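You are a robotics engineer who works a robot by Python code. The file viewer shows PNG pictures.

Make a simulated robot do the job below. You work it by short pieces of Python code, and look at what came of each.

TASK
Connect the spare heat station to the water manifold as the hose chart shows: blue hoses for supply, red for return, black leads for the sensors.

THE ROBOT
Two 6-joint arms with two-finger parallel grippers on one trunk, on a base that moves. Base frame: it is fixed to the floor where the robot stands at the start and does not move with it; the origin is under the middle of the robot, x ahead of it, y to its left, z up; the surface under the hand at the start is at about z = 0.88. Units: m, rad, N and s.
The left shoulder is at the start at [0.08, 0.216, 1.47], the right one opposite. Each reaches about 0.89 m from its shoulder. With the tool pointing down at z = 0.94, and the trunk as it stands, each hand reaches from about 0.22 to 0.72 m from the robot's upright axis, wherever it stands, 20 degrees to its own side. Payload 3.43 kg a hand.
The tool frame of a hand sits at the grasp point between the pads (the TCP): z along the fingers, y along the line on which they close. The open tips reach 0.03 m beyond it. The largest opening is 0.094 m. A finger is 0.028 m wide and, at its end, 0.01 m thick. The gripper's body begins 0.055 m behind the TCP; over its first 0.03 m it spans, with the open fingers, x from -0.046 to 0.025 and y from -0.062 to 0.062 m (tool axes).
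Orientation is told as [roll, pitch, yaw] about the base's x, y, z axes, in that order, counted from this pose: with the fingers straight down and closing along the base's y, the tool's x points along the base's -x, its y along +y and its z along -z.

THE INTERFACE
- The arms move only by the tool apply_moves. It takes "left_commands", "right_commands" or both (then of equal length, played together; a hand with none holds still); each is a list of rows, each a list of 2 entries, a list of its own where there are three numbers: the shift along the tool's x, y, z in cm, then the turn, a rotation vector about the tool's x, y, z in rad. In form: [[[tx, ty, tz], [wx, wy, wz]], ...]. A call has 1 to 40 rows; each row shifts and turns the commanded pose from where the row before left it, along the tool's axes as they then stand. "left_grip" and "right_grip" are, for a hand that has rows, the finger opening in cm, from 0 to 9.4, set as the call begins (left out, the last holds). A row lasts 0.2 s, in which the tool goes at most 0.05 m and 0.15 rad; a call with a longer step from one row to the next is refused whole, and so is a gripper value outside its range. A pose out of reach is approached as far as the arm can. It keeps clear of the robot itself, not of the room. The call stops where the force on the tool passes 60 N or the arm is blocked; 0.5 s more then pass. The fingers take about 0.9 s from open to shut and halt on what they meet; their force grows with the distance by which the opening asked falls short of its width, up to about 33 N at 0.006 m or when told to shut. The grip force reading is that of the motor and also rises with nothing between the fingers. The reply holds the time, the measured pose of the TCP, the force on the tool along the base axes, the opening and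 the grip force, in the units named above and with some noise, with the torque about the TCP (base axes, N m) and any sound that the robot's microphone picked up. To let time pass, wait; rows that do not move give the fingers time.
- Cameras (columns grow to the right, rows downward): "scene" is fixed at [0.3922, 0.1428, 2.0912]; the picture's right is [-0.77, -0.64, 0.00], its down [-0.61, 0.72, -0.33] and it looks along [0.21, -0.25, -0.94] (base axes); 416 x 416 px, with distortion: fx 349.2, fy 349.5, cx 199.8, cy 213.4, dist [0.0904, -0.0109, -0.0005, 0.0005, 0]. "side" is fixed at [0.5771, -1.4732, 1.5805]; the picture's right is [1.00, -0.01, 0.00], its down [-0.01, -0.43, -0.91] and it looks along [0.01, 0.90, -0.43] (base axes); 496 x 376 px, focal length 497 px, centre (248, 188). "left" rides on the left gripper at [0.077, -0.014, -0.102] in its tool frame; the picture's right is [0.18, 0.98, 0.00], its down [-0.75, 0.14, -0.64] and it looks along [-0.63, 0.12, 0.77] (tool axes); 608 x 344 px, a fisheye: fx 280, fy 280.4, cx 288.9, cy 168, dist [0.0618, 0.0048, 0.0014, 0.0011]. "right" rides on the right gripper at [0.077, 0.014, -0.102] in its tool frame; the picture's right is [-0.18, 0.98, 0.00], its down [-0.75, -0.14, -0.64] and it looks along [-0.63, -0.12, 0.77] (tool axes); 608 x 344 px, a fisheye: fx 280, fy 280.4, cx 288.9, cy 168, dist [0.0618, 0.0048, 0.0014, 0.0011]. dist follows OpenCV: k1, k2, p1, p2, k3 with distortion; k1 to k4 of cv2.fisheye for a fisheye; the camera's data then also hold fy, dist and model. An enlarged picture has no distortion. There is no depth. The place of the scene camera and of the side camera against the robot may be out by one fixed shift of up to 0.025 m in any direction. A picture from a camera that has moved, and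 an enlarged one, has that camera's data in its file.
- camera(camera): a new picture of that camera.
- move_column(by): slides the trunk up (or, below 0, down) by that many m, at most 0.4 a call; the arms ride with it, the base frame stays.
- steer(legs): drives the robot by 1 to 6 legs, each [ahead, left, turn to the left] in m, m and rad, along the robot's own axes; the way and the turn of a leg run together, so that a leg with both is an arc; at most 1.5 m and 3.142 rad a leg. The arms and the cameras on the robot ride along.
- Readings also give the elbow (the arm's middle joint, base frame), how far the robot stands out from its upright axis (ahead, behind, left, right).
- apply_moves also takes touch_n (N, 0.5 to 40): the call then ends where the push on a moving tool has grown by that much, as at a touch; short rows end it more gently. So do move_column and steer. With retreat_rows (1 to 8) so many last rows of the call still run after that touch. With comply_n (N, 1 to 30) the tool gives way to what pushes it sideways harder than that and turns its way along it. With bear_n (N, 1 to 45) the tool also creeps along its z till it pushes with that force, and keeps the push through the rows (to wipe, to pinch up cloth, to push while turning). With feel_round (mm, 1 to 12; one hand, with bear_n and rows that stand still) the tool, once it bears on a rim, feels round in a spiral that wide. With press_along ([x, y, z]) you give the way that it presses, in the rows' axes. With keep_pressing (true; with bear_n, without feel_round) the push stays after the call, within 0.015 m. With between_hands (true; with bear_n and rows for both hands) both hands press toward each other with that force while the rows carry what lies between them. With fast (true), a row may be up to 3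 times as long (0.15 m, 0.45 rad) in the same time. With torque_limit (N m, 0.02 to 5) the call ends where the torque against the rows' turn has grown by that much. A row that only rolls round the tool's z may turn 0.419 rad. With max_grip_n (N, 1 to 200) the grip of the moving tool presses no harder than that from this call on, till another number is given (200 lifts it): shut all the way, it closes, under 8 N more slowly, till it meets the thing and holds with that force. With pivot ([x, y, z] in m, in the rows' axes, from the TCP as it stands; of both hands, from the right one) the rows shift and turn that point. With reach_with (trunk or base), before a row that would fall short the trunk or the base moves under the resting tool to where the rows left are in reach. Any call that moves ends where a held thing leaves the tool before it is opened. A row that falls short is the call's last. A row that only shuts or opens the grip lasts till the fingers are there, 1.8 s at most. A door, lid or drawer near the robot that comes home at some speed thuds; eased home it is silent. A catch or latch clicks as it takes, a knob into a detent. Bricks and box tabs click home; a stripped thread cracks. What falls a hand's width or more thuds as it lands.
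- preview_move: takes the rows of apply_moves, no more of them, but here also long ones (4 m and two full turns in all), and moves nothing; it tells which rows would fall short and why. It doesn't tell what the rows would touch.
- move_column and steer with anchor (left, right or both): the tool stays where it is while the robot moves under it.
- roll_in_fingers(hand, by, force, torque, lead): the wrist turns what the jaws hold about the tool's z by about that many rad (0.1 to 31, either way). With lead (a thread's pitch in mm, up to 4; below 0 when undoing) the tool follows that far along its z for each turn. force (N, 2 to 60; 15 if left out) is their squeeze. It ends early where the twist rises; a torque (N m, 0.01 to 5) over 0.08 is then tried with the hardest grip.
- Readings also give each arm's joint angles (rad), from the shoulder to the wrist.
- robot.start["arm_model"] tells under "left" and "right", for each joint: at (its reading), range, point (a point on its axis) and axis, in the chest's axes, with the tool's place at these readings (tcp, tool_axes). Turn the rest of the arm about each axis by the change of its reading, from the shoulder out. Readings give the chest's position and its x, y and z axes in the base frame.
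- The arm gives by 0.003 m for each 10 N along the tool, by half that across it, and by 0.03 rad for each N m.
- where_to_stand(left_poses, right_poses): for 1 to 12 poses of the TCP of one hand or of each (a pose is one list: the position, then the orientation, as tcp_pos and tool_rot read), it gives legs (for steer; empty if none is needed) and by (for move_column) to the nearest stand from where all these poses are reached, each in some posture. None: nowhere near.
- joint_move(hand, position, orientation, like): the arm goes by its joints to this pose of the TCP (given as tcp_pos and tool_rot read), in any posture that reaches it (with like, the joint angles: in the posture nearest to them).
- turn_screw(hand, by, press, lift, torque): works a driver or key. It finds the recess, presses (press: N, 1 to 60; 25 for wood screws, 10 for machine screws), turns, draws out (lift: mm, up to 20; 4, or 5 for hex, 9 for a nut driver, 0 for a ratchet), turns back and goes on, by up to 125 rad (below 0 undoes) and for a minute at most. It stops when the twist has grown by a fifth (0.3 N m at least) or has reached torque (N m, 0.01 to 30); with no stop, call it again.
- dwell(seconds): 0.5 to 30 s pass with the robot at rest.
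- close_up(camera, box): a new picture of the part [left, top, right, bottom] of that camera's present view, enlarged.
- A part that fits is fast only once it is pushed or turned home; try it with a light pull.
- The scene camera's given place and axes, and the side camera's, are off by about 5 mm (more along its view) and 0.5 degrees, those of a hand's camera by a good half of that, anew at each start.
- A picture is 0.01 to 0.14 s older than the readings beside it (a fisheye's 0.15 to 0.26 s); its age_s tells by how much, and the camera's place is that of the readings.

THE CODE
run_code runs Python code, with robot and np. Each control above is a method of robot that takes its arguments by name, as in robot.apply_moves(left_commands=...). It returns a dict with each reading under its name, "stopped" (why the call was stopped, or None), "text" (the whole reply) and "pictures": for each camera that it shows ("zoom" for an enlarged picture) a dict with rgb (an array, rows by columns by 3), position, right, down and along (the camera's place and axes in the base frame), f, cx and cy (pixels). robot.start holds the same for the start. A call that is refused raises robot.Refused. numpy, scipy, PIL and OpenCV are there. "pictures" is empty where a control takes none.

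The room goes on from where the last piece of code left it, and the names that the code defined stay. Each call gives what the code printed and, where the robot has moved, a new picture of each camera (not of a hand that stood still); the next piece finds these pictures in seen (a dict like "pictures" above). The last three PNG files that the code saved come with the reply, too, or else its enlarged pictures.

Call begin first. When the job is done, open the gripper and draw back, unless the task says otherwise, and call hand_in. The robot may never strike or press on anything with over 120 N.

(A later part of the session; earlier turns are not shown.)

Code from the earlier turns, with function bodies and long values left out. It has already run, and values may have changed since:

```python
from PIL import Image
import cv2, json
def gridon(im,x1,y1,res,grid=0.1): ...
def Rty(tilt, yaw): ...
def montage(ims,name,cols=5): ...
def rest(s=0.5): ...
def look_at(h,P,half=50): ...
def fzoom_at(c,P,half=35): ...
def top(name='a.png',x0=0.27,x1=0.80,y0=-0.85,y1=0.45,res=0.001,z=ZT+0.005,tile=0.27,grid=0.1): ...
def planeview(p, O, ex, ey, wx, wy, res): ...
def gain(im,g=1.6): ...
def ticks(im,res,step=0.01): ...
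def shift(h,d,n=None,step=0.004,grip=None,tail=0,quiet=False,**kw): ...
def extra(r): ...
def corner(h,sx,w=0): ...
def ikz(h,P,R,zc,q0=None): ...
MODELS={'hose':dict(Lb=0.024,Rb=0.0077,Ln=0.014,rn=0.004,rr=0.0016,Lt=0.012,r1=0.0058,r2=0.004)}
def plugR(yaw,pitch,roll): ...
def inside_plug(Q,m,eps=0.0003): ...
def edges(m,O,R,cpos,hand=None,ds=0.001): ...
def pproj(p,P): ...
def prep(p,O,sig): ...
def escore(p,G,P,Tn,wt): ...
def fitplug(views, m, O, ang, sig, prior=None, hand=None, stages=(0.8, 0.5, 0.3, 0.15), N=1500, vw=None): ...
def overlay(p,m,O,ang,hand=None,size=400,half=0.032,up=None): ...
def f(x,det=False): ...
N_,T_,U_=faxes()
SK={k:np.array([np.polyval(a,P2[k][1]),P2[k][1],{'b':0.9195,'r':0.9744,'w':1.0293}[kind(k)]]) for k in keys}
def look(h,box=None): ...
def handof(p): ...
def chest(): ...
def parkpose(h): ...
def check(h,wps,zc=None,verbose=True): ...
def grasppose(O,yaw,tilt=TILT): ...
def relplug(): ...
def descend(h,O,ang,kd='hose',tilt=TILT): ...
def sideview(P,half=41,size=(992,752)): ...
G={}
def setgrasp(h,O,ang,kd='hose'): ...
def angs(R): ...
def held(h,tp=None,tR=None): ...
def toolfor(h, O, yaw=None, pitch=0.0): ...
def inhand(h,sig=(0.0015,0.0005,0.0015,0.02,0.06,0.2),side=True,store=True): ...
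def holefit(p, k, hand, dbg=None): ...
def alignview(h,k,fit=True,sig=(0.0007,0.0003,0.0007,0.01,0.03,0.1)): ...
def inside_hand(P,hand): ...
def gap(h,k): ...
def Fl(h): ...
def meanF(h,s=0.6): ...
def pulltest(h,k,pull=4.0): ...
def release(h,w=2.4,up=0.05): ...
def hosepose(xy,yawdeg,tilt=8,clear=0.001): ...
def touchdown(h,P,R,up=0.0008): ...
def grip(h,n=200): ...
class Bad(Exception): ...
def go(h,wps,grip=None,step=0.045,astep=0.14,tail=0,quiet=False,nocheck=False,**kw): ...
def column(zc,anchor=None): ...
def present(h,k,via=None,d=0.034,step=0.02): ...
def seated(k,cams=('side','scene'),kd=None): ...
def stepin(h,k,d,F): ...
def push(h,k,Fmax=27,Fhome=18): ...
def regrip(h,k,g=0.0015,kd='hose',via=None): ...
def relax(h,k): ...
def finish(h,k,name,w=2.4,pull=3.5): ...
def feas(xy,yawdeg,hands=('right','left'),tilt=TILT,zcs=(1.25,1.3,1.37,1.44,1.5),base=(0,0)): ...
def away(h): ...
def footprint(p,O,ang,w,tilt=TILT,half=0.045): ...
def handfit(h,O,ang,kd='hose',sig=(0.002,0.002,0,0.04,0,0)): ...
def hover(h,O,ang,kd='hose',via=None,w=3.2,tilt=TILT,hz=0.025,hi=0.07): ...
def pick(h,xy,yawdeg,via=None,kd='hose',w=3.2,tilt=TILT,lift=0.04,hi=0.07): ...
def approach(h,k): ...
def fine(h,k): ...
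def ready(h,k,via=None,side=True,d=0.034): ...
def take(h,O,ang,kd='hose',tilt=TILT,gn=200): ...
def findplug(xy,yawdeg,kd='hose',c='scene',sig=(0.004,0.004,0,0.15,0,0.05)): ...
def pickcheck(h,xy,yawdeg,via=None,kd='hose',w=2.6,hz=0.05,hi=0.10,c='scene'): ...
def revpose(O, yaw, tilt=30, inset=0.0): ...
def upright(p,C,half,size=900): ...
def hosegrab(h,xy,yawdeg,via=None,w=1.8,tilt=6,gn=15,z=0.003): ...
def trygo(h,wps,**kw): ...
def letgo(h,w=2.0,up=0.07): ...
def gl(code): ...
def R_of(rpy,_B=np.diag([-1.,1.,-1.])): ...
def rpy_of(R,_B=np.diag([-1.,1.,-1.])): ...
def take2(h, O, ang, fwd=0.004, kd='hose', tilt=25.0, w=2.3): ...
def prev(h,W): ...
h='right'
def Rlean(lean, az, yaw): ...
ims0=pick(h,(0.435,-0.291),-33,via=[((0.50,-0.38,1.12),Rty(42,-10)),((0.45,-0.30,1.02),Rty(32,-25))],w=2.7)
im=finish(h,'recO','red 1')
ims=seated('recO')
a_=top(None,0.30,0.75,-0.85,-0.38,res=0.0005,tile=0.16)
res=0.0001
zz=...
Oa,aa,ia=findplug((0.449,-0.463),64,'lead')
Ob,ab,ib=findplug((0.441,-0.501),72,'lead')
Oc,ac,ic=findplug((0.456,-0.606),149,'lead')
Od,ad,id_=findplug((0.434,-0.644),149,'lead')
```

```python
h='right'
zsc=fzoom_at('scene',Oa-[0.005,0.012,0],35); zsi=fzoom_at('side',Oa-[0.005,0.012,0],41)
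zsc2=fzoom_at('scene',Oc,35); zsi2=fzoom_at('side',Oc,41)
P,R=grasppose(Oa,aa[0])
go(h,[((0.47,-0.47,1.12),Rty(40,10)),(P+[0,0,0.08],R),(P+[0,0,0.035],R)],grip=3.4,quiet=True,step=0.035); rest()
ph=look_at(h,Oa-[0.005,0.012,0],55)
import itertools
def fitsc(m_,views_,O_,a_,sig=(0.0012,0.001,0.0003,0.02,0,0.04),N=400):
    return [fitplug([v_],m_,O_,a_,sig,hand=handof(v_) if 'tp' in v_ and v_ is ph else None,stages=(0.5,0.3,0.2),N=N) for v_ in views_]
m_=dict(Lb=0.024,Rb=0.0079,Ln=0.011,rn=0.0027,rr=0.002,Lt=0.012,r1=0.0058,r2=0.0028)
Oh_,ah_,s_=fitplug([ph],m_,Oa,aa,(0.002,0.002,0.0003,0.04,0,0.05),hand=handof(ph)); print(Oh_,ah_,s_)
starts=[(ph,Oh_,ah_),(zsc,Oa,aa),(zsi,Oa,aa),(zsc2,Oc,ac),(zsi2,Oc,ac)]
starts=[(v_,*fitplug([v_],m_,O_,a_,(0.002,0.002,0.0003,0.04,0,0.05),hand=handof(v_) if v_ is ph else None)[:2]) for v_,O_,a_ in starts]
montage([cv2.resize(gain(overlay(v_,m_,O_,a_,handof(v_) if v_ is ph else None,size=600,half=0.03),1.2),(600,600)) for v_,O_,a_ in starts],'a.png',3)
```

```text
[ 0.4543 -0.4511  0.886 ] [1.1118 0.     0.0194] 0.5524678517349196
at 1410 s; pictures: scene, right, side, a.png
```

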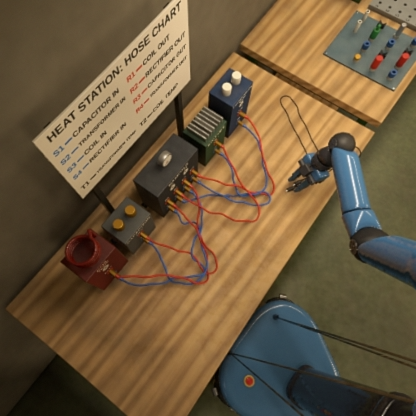

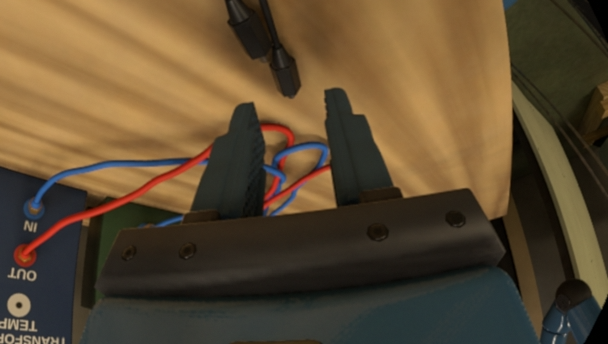

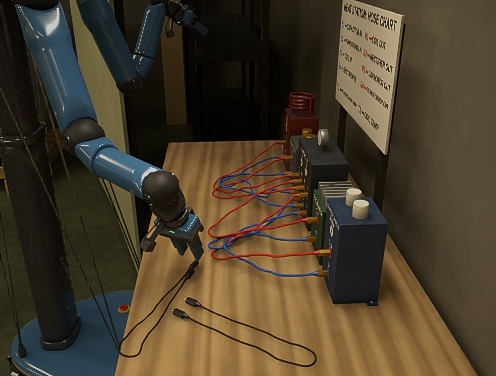

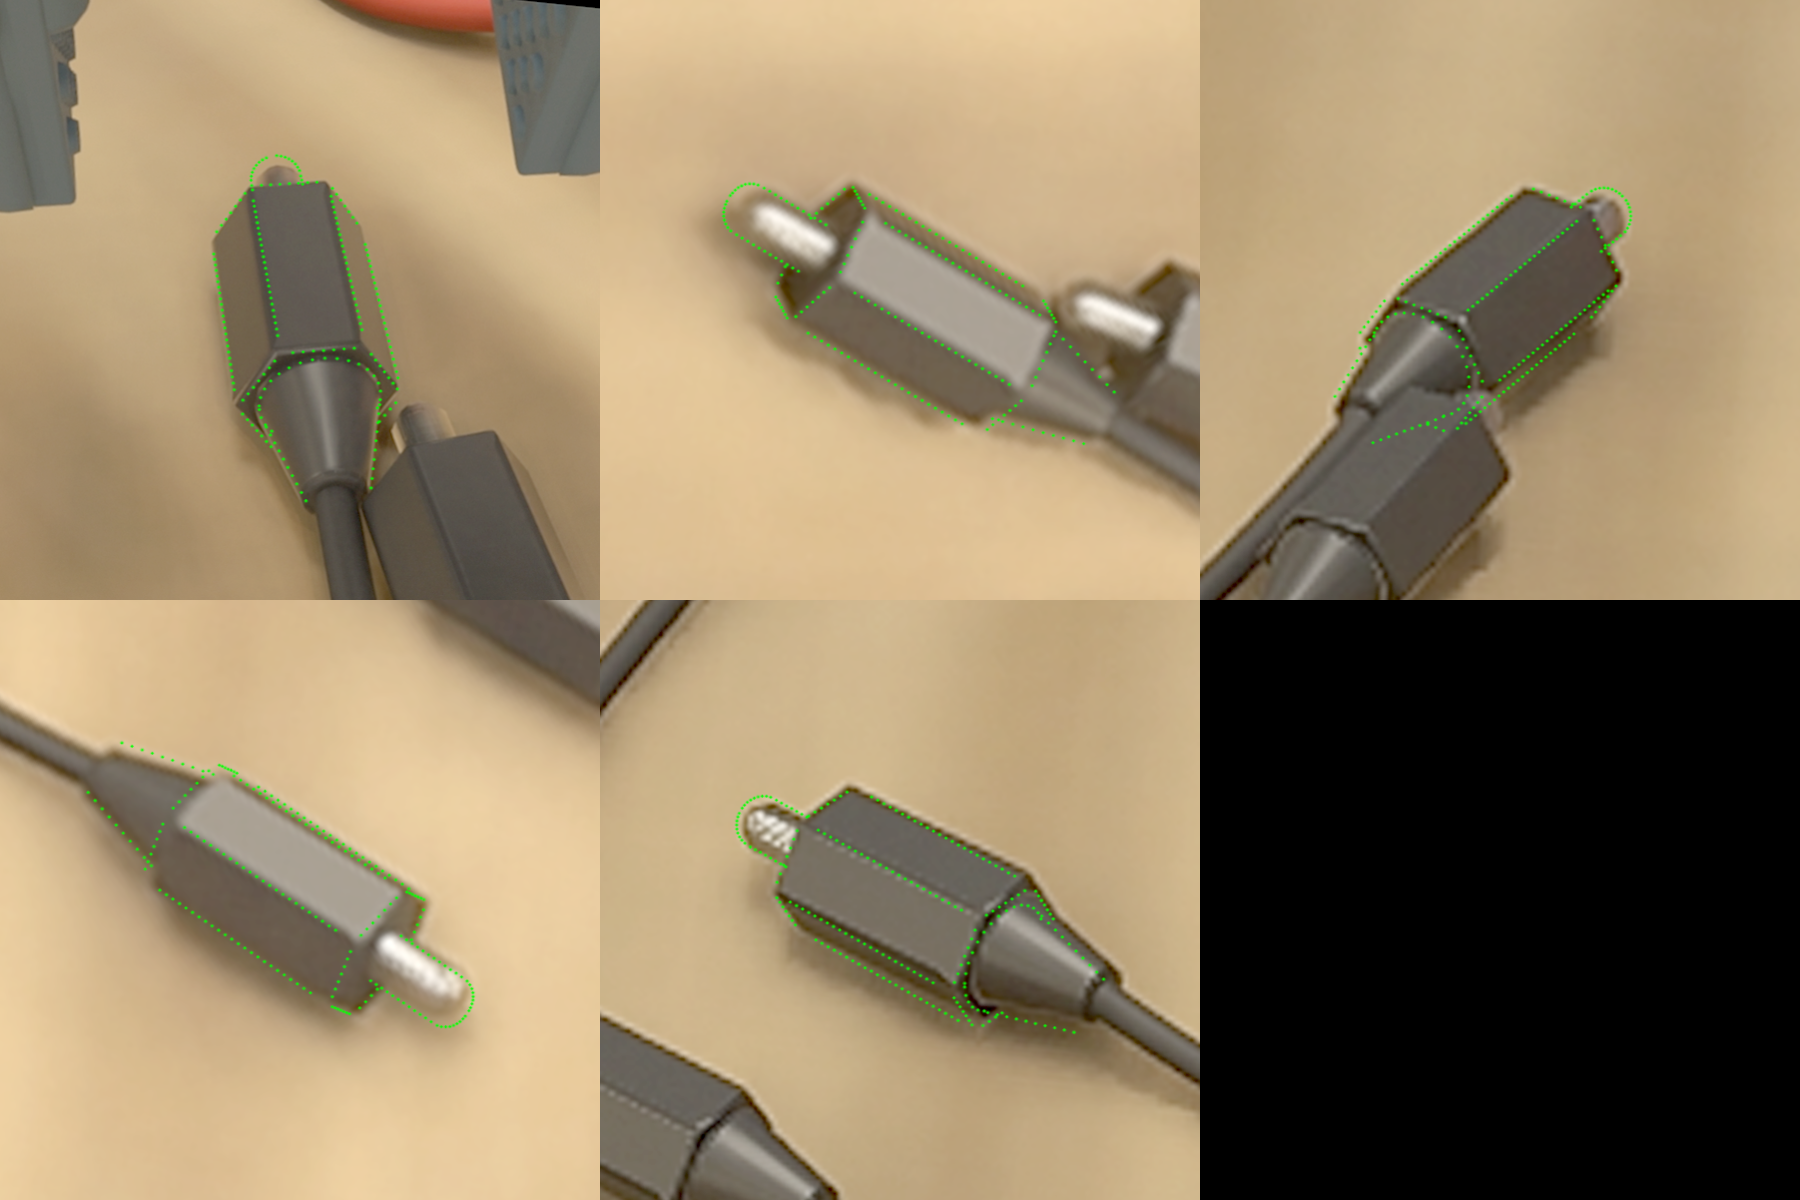

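```python
import time; t0=time.time()
def msc(m_):
    return np.array([fitplug([v_],m_,O_,a_,(0.0005,0.0005,0.0002,0.012,0,0.02),hand=handof(v_) if v_ is ph else None,stages=(0.3,0.2),N=240)[2] for v_,O_,a_ in (starts[0],starts[1],starts[3],starts[4])])
m_=dict(Lb=0.024,Rb=0.0079,Ln=0.010,rn=0.0025,rr=0.0018,Lt=0.012,r1=0.006,r2=0.0027)
for key,vals in (('Ln',(0.009,0.0095,0.010,0.0105)),('rn',(0.002,0.00225,0.0025,0.00275)),('rr',(0.001,0.00125,0.0016,0.002)),('Rb',(0.0075,0.0077,0.0079)),('Lb',(0.023,0.0235,0.024)),('r1',(0.0055,0.006)),('r2',(0.002,0.0025,0.003))):
    ss=[msc(dict(m_,**{key:v})) for v in vals]
    print(key,[(v,round(s.mean(),3),round(s[0],2)) for v,s in zip(vals,ss)])
    m_[key]=vals[int(np.argmax([s.mean() for s in ss]))]
print(m_,time.time()-t0)
montage([cv2.resize(gain(overlay(v_,m_,*fitplug([v_],m_,O_,a_,(0.001,0.001,0.0003,0.02,0,0.03),hand=handof(v_) if v_ is ph else None,stages=(0.4,0.2),N=600)[:2],handof(v_) if v_ is ph else None,size=600,half=0.03),1.2),(600,600)) for v_,O_,a_ in (starts[0],starts[3],starts[4])],'a.png',3)
```

```text
Ln [(0.009, np.float64(0.667), np.float64(0.67)), (0.0095, np.float64(0.662), np.float64(0.67)), (0.01, np.float64(0.655), np.float64(0.65)), (0.0105, np.float64(0.643), np.float64(0.61))]
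rn [(0.002, np.float64(0.68), np.float64(0.64)), (0.00225, np.float64(0.673), np.float64(0.66)), (0.0025, np.float64(0.665), np.float64(0.67)), (0.00275, np.float64(0.666), np.float64(0.67))]
rr [(0.001, np.float64(0.678), np.float64(0.67)), (0.00125, np.float64(0.678), np.float64(0.66)), (0.0016, np.float64(0.679), np.float64(0.65)), (0.002, np.float64(0.681), np.float64(0.65))]
Rb [(0.0075, np.float64(0.662), np.float64(0.59)), (0.0077, np.float64(0.681), np.float64(0.64)), (0.0079, np.float64(0.681), np.float64(0.65))]
Lb [(0.023, np.float64(0.68), np.float64(0.63)), (0.0235, np.float64(0.681), np.float64(0.64)), (0.024, np.float64(0.681), np.float64(0.65))]
r1 [(0.0055, np.float64(0.677), np.float64(0.64)), (0.006, np.float64(0.681), np.float64(0.65))]
r2 [(0.002, np.float64(0.679), np.float64(0.63)), (0.0025, np.float64(0.681), np.float64(0.64)), (0.003, np.float64(0.679), np.float64(0.64))]
{'Lb': 0.024, 'Rb': 0.0079, 'Ln': 0.009, 'rn': 0.002, 'rr': 0.002, 'Lt': 0.012, 'r1': 0.006, 'r2': 0.0025} 17.878761053085327
at 1410 s; pictures: a.png
```

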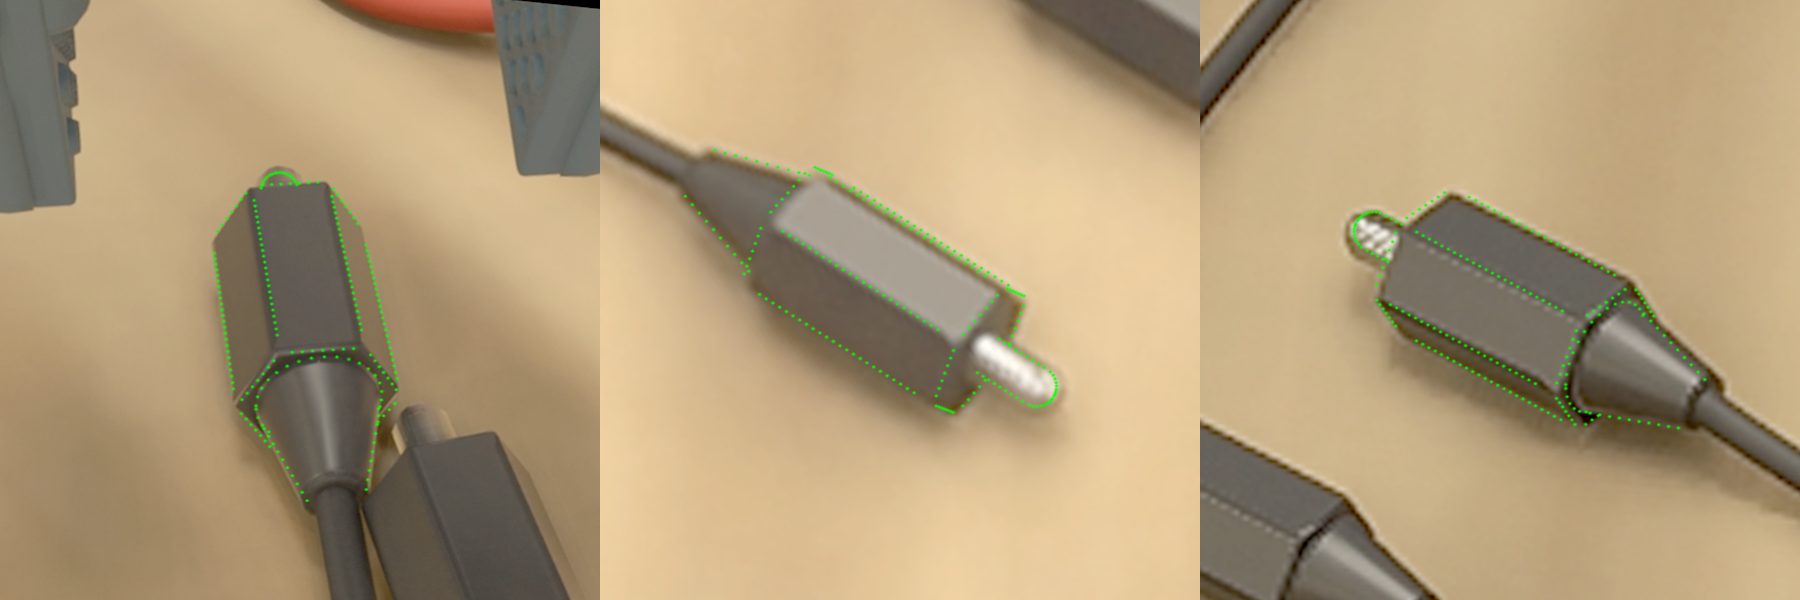

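```python
MODELS['lead']=dict(Lb=0.024,Rb=0.0079,Ln=0.010,rn=0.0025,rr=0.0018,Lt=0.012,r1=0.006,r2=0.0026)
O,ang,im1,p=handfit(h,Oh_,ah_,'lead')
P,R=grasppose(O,ang[0]); u=plugR(ang[0],0,0)[:,0]; Pf=P+0.013*u
go(h,[(Pf+[0,0,0.02],R)],grip=2.4,quiet=True,step=0.01,tail=2); rest()
dz=touchdown(h,Pf,R); rest()
O,ang,im2,p=handfit(h,O,ang,'lead')
montage([cv2.resize(i,(500,500)) for i in (im1,im2)],'a.png',2)
assert dz<0.0025
w=grip(h,20); setgrasp(h,O,ang,'lead'); print(G[h]['O'])
shift(h,[0,0,0.003],n=1,quiet=True)
P1_,R1_=toolfor(h,np.array([0.452,-0.425,0.8895]),yaw=np.radians(70)); P2_,R2_=toolfor(h,np.array([0.405,-0.385,0.8895]),yaw=np.radians(65))
go(h,[(P1_,R1_),(P2_,R2_)],step=0.008,astep=0.06,touch_n=5); rest()
r=shift(h,[0,0,-0.008],step=0.001,touch_n=2.5,quiet=True); rest(); shift(h,[0,0,0.0008],n=1,quiet=True)
letgo(h,w=2.4,up=0.04); rest()
go(h,[((0.47,-0.47,1.12),Rty(40,10)),((0.44,-0.52,1.26),Rty(50,-30)),parkpose(h)],quiet=True); rest()
top('t.png',0.28,0.80,-0.85,-0.1,res=0.0007)
```

```text
hand fit [ 0.4543 -0.4511  0.886 ] [63.3  0.   1.1] score 0.60 moved [ 0.1 -0.1  0. ]
touch z-P -0.2 mm
hand fit [ 0.4537 -0.4521  0.886 ] [63.4  0.   1.1] score 0.56 moved [-0.6 -1.   0. ]
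right pos [ 0.448  -0.4634  0.9133] rpy(deg) [ -0.2 -24.9  63.5] F [0.6, -0.1, -0.1] w 0.0149 gf 19.1
[0.0001 0.     0.0301]
right pos [ 0.3988 -0.3956  0.9168] rpy(deg) [ -0.2 -25.   65.3] F [-0.5, -0.2, -0.4] w 0.0149 gf 19.8 | err mm [-0.9  0.8 -0. ]
at 1433 s; pictures: scene, right, side, a.png, t.png
```

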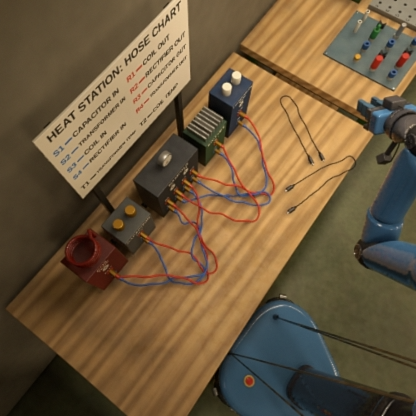

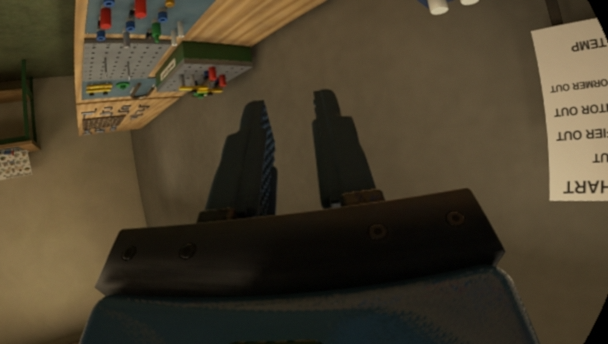

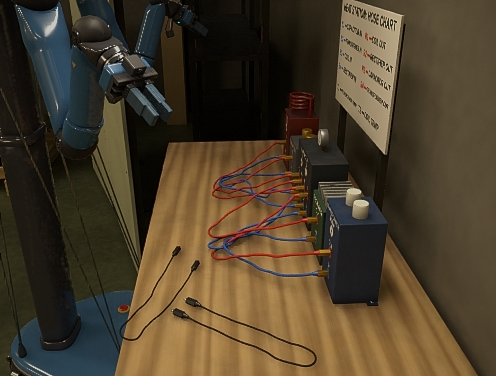

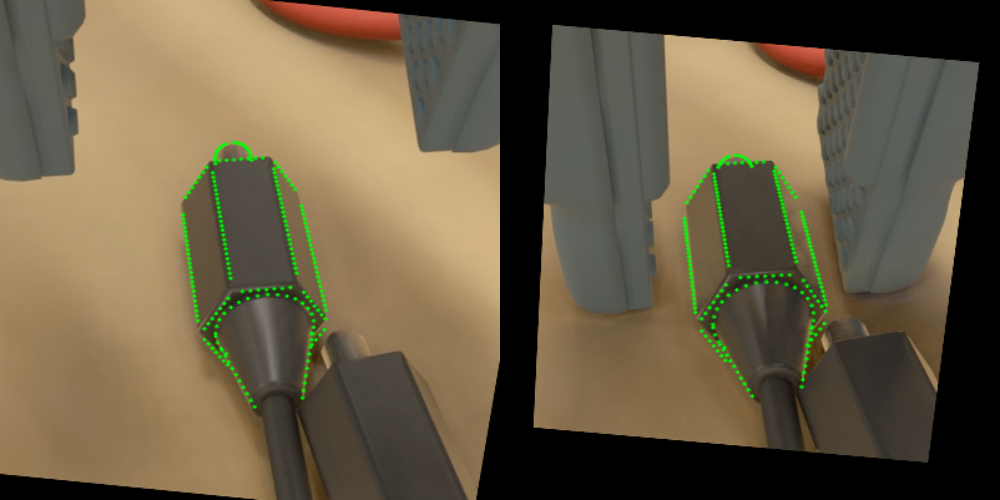

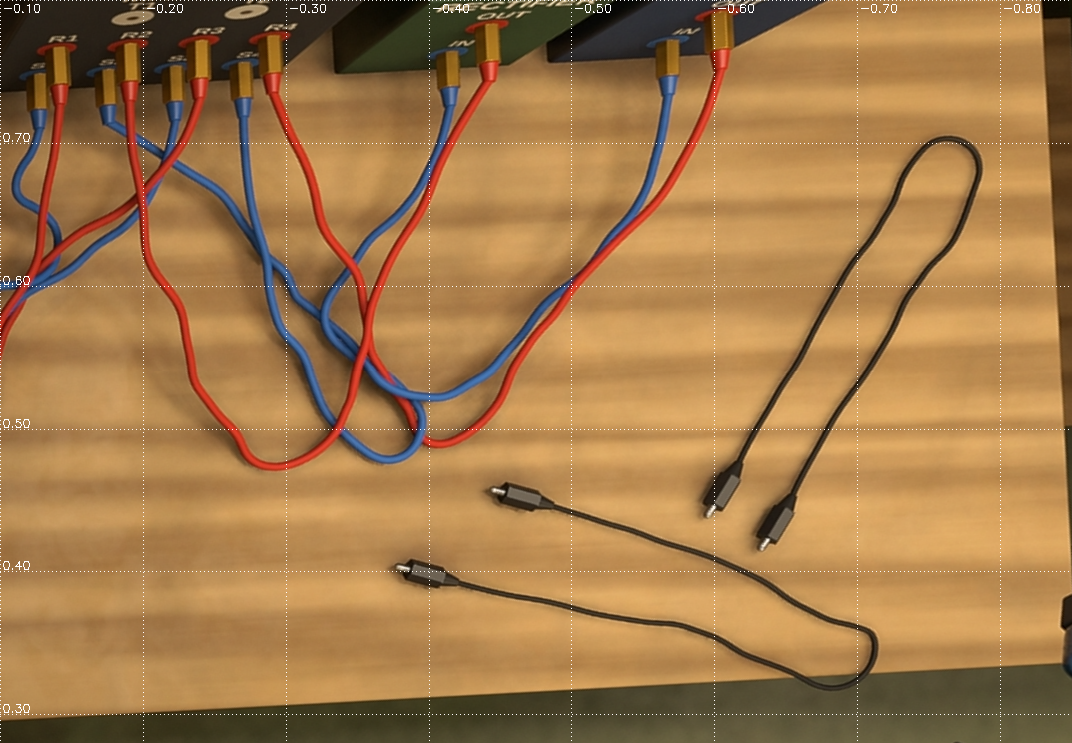

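```python
feas((0.41,0.03),40,hands=('left',)); feas((0.41,0.03),60,hands=('left',)); feas((0.41,0.03),40,hands=('right',));
O,ang,im0=findplug((0.398,-0.398),75,'lead')
O,ang,im1,p=hover(h,O,ang,'lead',via=[((0.47,-0.45,1.12),Rty(40,10)),((0.45,-0.42,1.0),Rty(28,55))],w=2.7,hi=0.045)
im2=take(h,O,ang,'lead')
shift(h,[0,0,0.012],step=0.006,quiet=True); rest()
ims=[]
for tgt,yw in (((0.385,-0.27,0.91),75),((0.385,-0.15,0.92),70)):
    P,R=toolfor(h,np.array(tgt),yaw=np.radians(yw))
    go(h,[(P,R)],step=0.012,astep=0.08,touch_n=5,quiet=True); rest(); print(tgt,meanF(h))
    ims.append(sideview(np.array([0.42,-0.42,0.9]),70,size=(800,606))[0])
montage(ims,'s.png',2)
montage([cv2.resize(i,(400,400)) for i in (im0,im1,im2)],'a.png',3)
```

```text
left (0.41, 0.03) 40 1.25:-0.22/-0.38 1.30:-0.08/-0.25 1.37:0.11/-0.06 1.44:0.31/0.14 1.50:0.48/0.31
left (0.41, 0.03) 60 1.25:-0.33/-0.47 1.30:-0.20/-0.35 1.37:-0.01/-0.17 1.44:0.18/0.02 1.50:0.35/0.18
right (0.41, 0.03) 40 1.25:0.05/-0.16 1.30:0.23/0.02 1.37:0.46/0.26 1.44:0.68/0.49 1.50:0.87/0.68
plug [ 0.4017 -0.3853  0.8865] [74.7  0.   0.5] score 0.71
hand fit [ 0.4023 -0.3872  0.8865] [74.8  0.   0.5] score 0.57 moved [ 0.6 -1.9  0. ]
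touch z-P -0.5 mm [0.2, 0.5, 1.1]
hand fit [ 0.4019 -0.3872  0.8865] [74.8  0.   0.5] score 0.62 moved [-0.4  0.   0. ]
dz 0.6; to go along -1.0, left -0.1 mm; yaw off -0.0
right pos [ 0.3955 -0.4122  0.9146] rpy(deg) [ -0.1 -25.1  74.7] F [-0.4, -0.2, 0.4] w 0.0146 gf 33.5
grasp O tool [-11.5   0.   36.4]
(0.385, -0.27, 0.91) [-0.8 -0.4  0.1]
(0.385, -0.15, 0.92) [0.  0.  0.1]
at 1458 s; pictures: scene, right, side, s.png, a.png
```

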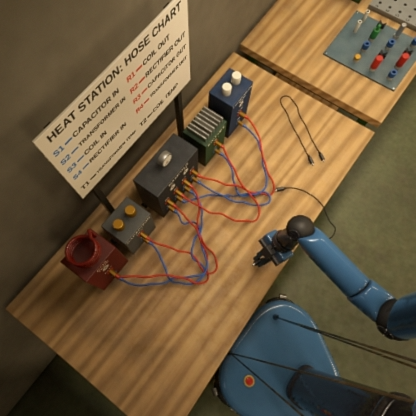

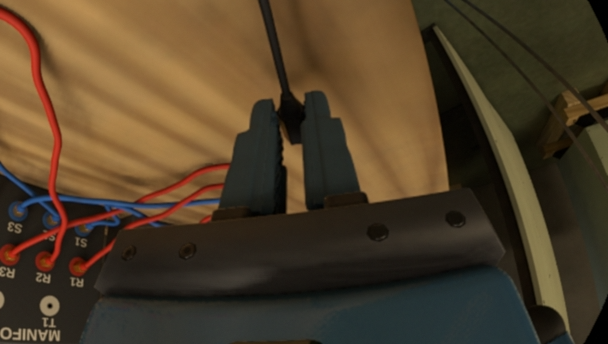

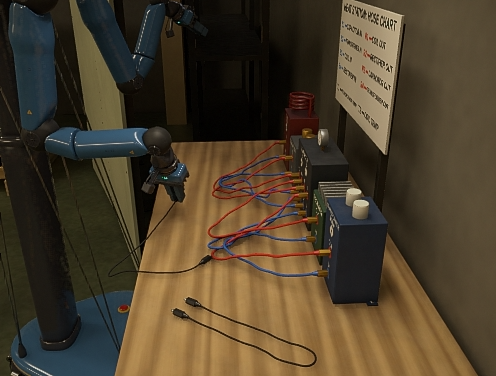

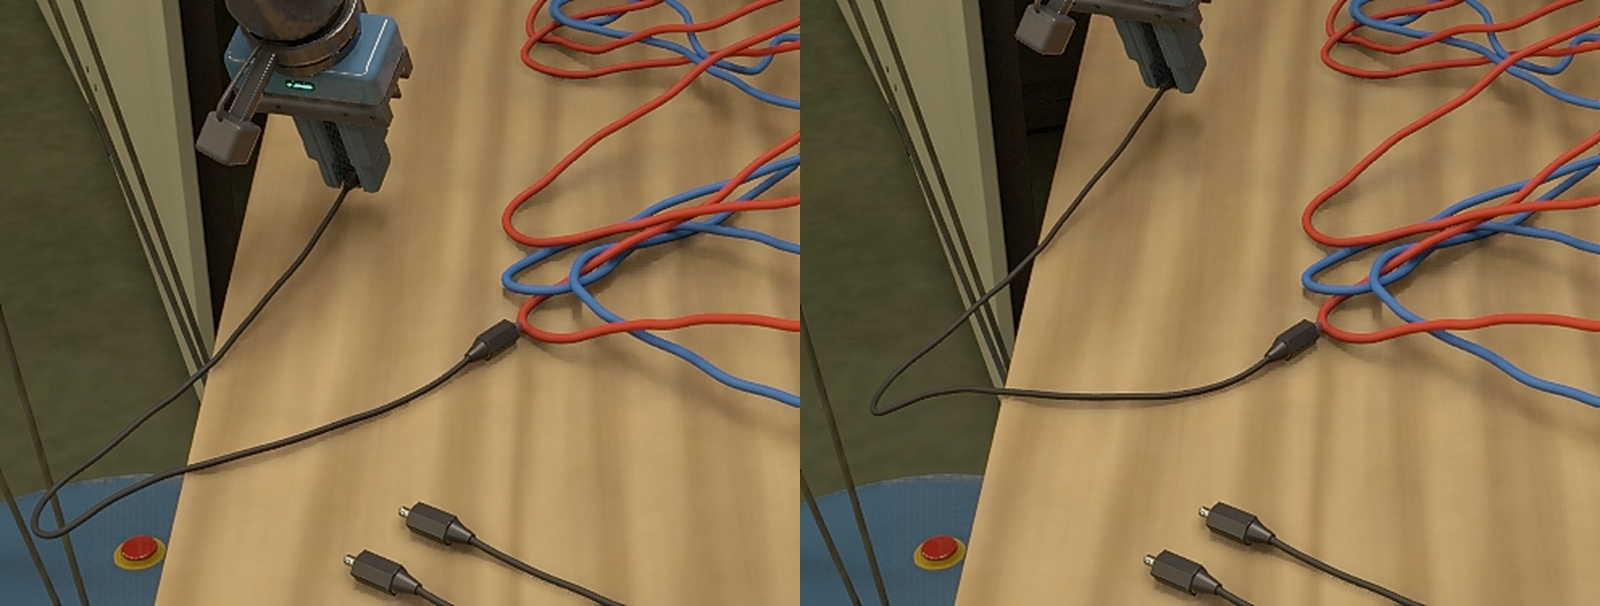

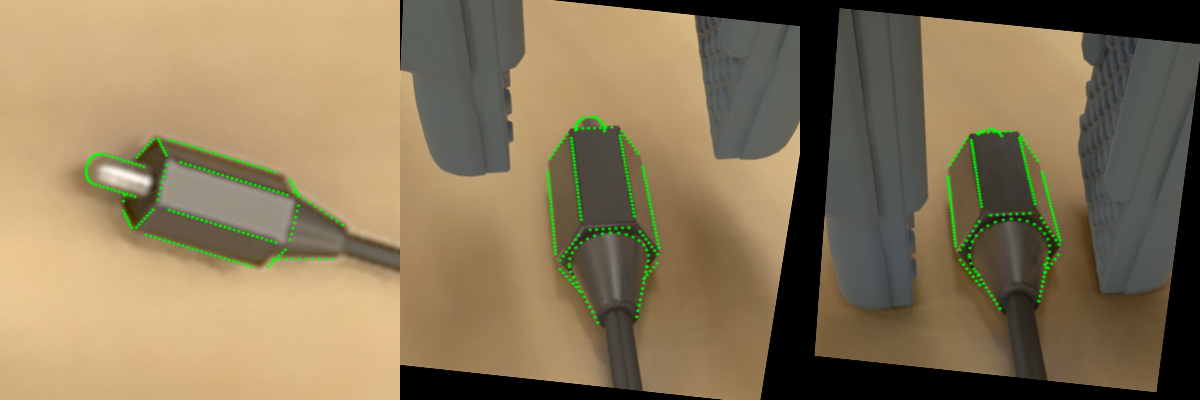

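```python
ims=[]
for tgt,yw in (((0.41,-0.06,0.915),62),((0.425,0.03,0.90),55)):
    P,R=toolfor(h,np.array(tgt),yaw=np.radians(yw))
    go(h,[(P,R)],step=0.012,astep=0.08,touch_n=5,quiet=True); rest(); print(tgt,meanF(h))
    ims.append(sideview(np.array([0.42,-0.25,0.9]),70,size=(800,606))[0])
montage(ims,'s.png',2)
top('t.png',0.2,0.70,-0.7,0.2,res=0.0009)
```

```text
(0.41, -0.06, 0.915) [ 0.3  0.1 -1.1]
(0.425, 0.03, 0.9) [-0.5  0.1 -0.2]
at 1469 s; pictures: scene, right, side, s.png, t.png
```

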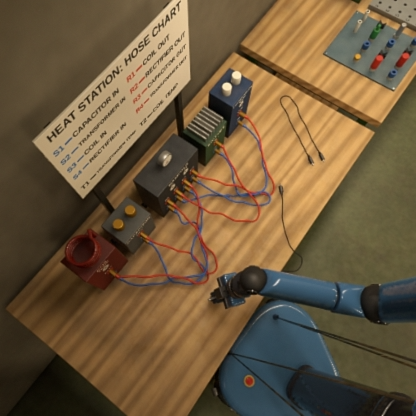

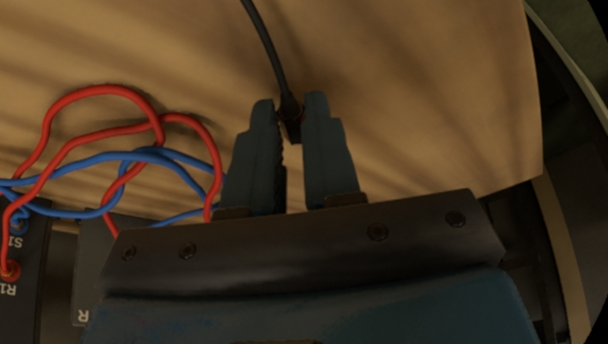

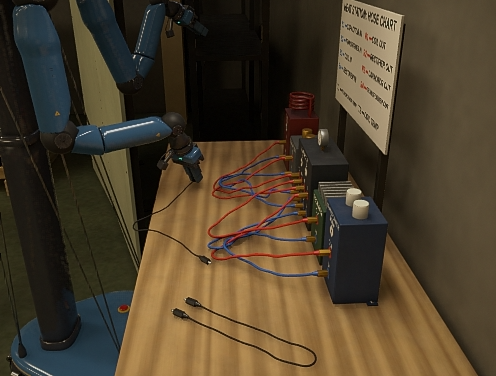

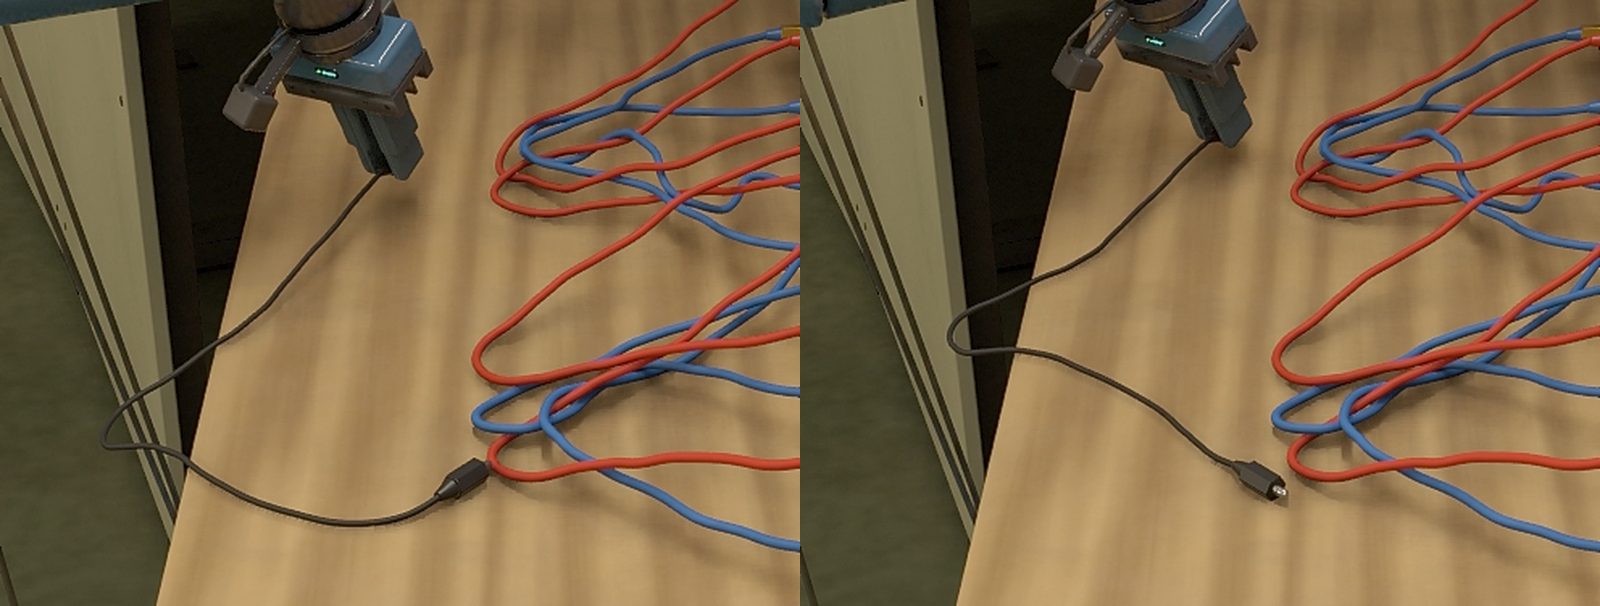

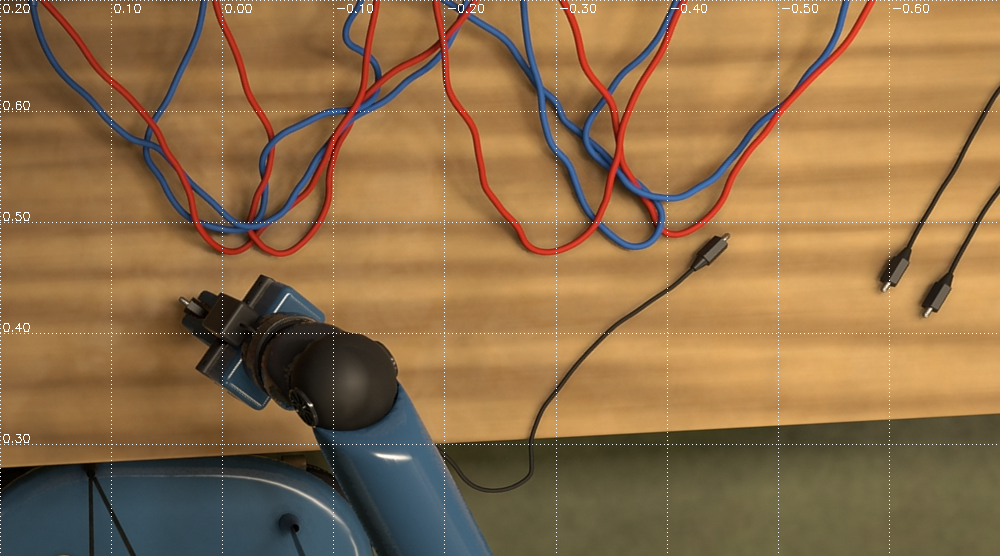

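```python
P,R=toolfor(h,np.array([0.425,0.08,0.8905]),yaw=np.radians(58))
go(h,[(P,R)],step=0.01,astep=0.08,touch_n=5,quiet=True); rest()
r=shift(h,[0,0,-0.010],step=0.001,touch_n=2.5,quiet=True); rest(); shift(h,[0,0,0.0008],n=1,quiet=True)
letgo(h,w=2.6,up=0.045); rest()
go(h,[((0.47,-0.1,1.06),Rty(35,25)),((0.48,-0.35,1.16),Rty(44,0)),((0.44,-0.52,1.27),Rty(50,-30)),parkpose(h)],quiet=True); rest()
top('t.png',0.2,0.70,-0.7,0.2,res=0.0009)
```

```text
at 1482 s; pictures: scene, right, side, t.png
```

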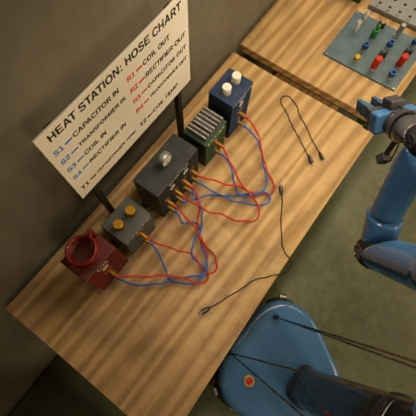

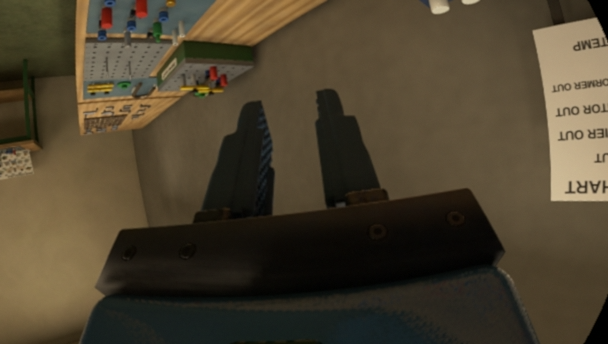

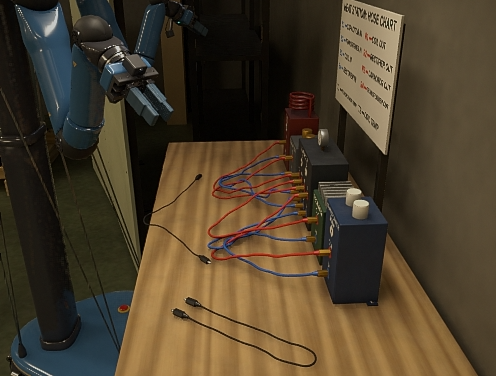

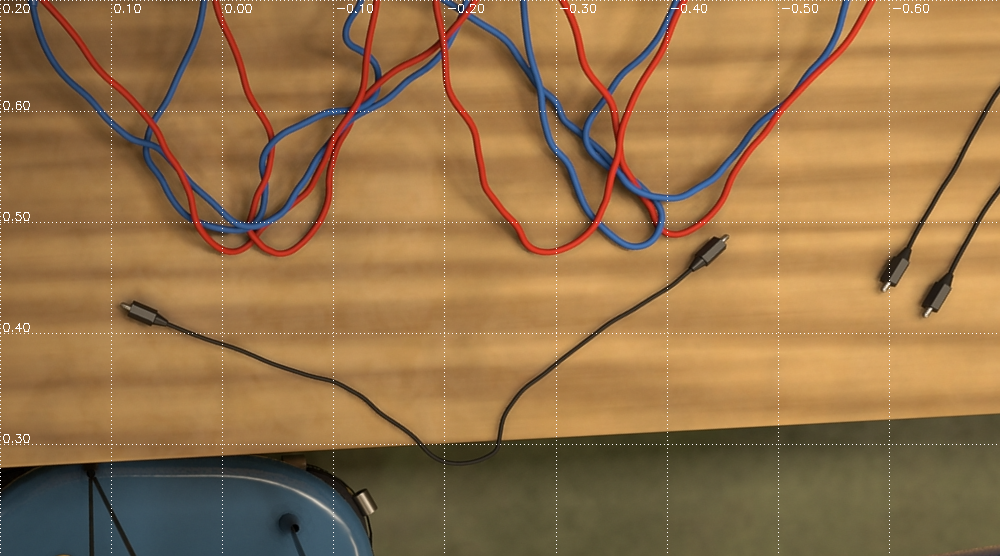

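```python
h='left'
O,ang,im0=findplug((0.418,0.073),70,'lead')
P,R=grasppose(O,ang[0])
via=[((0.48,0.28,1.2),Rty(45,10)),((0.46,0.14,1.0),Rty(28,55))]
check(h,via+[(P+[0,0,0.045],R),(P,R)]); prev(h,via+[(P+[0,0,0.045],R),(P,R)])
O,ang,im1,p=hover(h,O,ang,'lead',via=via,w=2.7,hi=0.045)
im2=take(h,O,ang,'lead')
shift(h,[0,0,0.012],step=0.006,quiet=True); rest()
P,R=toolfor(h,np.array([0.45,0.12,0.91]),yaw=np.radians(55)); go(h,[(P,R)],step=0.012,astep=0.08,touch_n=5,quiet=True); rest()
h='right'
Ob,ab,ims=pickcheck(h,(0.473,-0.438),-48,via=[((0.48,-0.45,1.14),Rty(42,-35))],kd='lead',w=2.4,hz=0.04,hi=0.07)
montage([cv2.resize(i,(400,400)) for i in [im0,im1,im2]+ims],'a.png',3)
```

```text
plug [0.423  0.0832 0.8865] [67.1  0.   0.1] score 0.64
check left err 0.000 margin (np.float64(0.04), 3) elbow z 9.00 end q [-0.67  0.08  0.    1.48 -0.42 -1.67  1.82]
left every row is in reach
hand fit [0.4237 0.0808 0.8868] [67.2 -2.5  0.6] score 0.61 moved [ 0.7 -2.4  0.3]
touch z-P 0.6 mm [0.5, 0.0, 0.8]
hand fit [0.4239 0.0808 0.8868] [67.4 -2.5  0.6] score 0.65 moved [0.3 0.  0. ]
dz 0.6; to go along -0.0, left 0.2 mm; yaw off 0.2
left pos [0.4149 0.0576 0.9131] rpy(deg) [ -0.1 -25.3  67.1] F [-0.4, 0.0, -0.2] w 0.0144 gf 33.2
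grasp O tool [-11.3   0.   34.4]
plug [ 0.4748 -0.4354  0.8865] [-58.2   0.   -0.3] score 0.66
hand fit [ 0.4757 -0.4324  0.8862] [-58.7  -1.2   3.6] score 0.66 moved [ 0.9  3.  -0.3]
at 1502 s; pictures: scene, right, left, side, a.png
```

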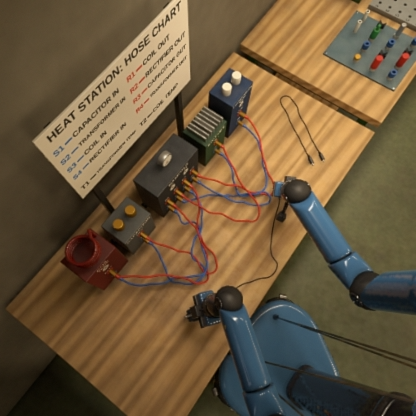

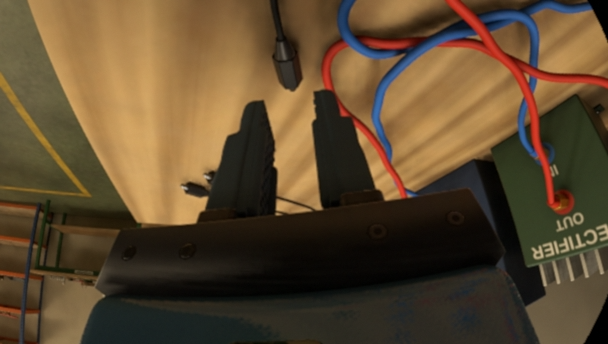

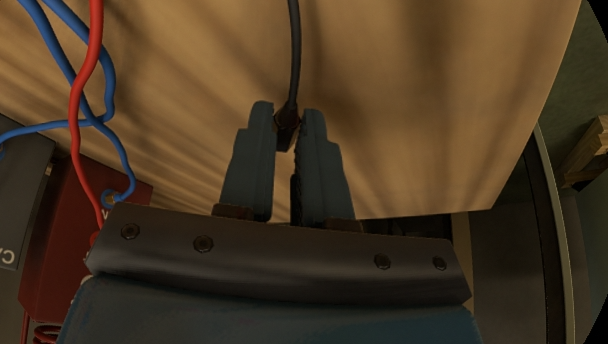

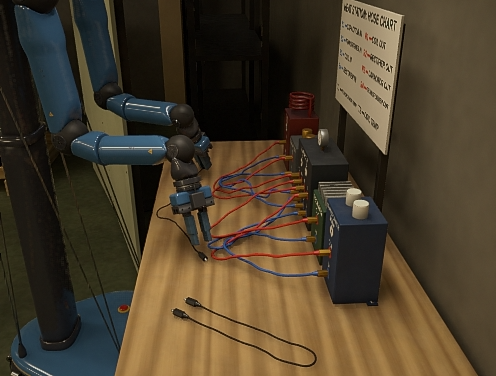

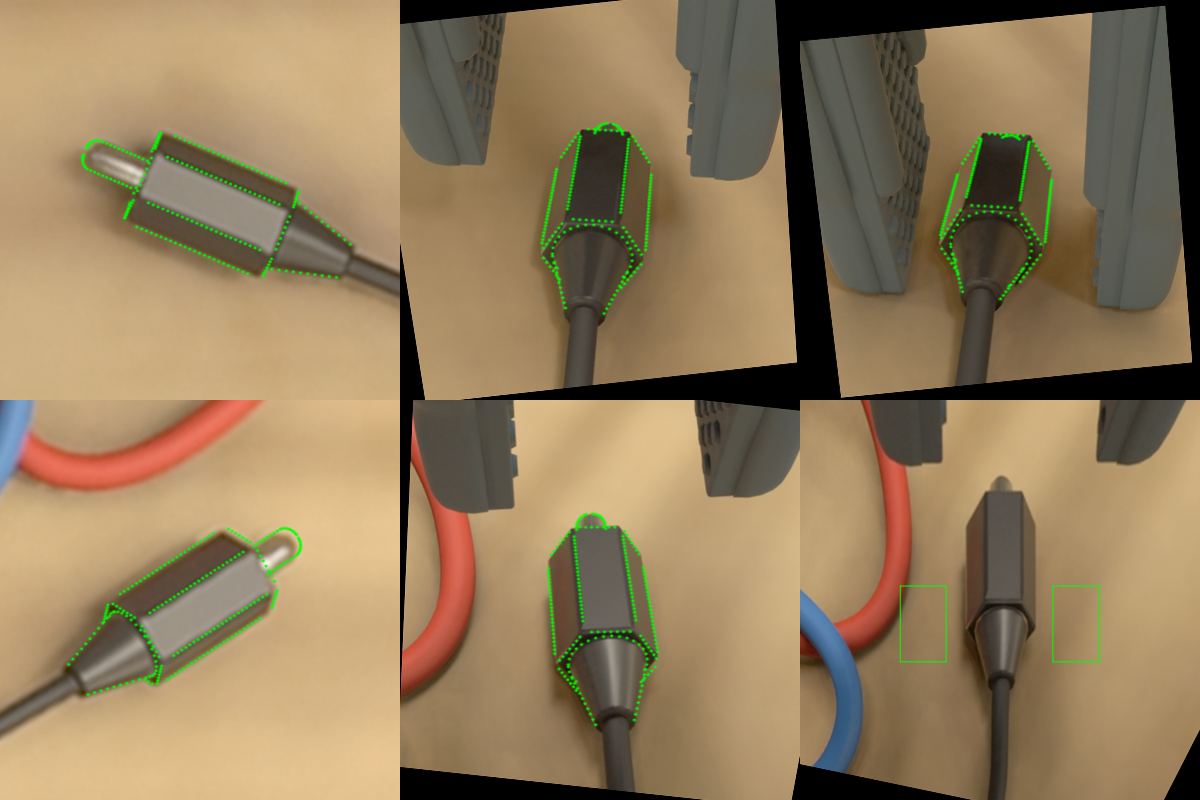

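```python
P,R=grasppose(Ob,ab[0])
go(h,[(P+[0,0,0.022],R)],grip=2.1,quiet=True,step=0.01,tail=2); rest()
im2=take(h,Ob,ab,'lead')
shift(h,[0,0,0.05],step=0.01,quiet=True); rest()
def mv(h,tgt,yw,pt=0,**kw):
    P,R=toolfor(h,np.array(tgt,float),yaw=np.radians(yw),pitch=np.radians(pt))
    go(h,[(P,R)],step=kw.pop('step',0.014),astep=0.08,quiet=True,**kw); rest(); print(h,tgt,meanF(h,0.5))
mv('right',(0.53,-0.35,1.02),-35)
mv('left',(0.53,0.15,1.0),30)
mv('right',(0.62,-0.27,1.05),-10)
mv('left',(0.62,0.17,1.045),10)
column(1.45,anchor='both'); rest()
im,z=sideview(np.array([0.55,-0.05,0.99]),75); Image.fromarray(im).save('s.png')
pT=look_at('right',SK['T2'],51); pC=look_at('left',SK['coiT'],51)
montage([cv2.resize(im2,(600,600))]+[ticks(gain(planeview(p_,SK[k_],-T_,U_,0.015,0.015,0.00005),1.3),0.00005)[:600,:600] for p_,k_ in ((pT,'T2'),(pC,'coiT'))],'a.png',3)
```

```text
touch z-P -0.7 mm [-0.9, 0.2, 0.4]
hand fit [ 0.4756 -0.4316  0.8862] [-59.8  -1.2   3.6] score 0.66 moved [-0.1  0.8  0. ]
dz 0.3; to go along -0.0, left -0.2 mm; yaw off -1.1
right pos [ 0.4621 -0.4086  0.9138] rpy(deg) [ -0.1 -24.6 -58.7] F [-0.5, -0.2, -0.8] w 0.0147 gf 33.3
grasp O tool [-12.8   0.   36.2]
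right (0.53, -0.35, 1.02) [-0.1  0.5 -0.5]
left (0.53, 0.15, 1.0) [-0.5 -0.2  0.1]
right (0.62, -0.27, 1.05) [1.1 0.2 0. ]
left (0.62, 0.17, 1.045) [-0.5 -0.1 -0.1]
chest 1.45 None []
at 1527 s; pictures: scene, right, left, side, s.png, a.png
```

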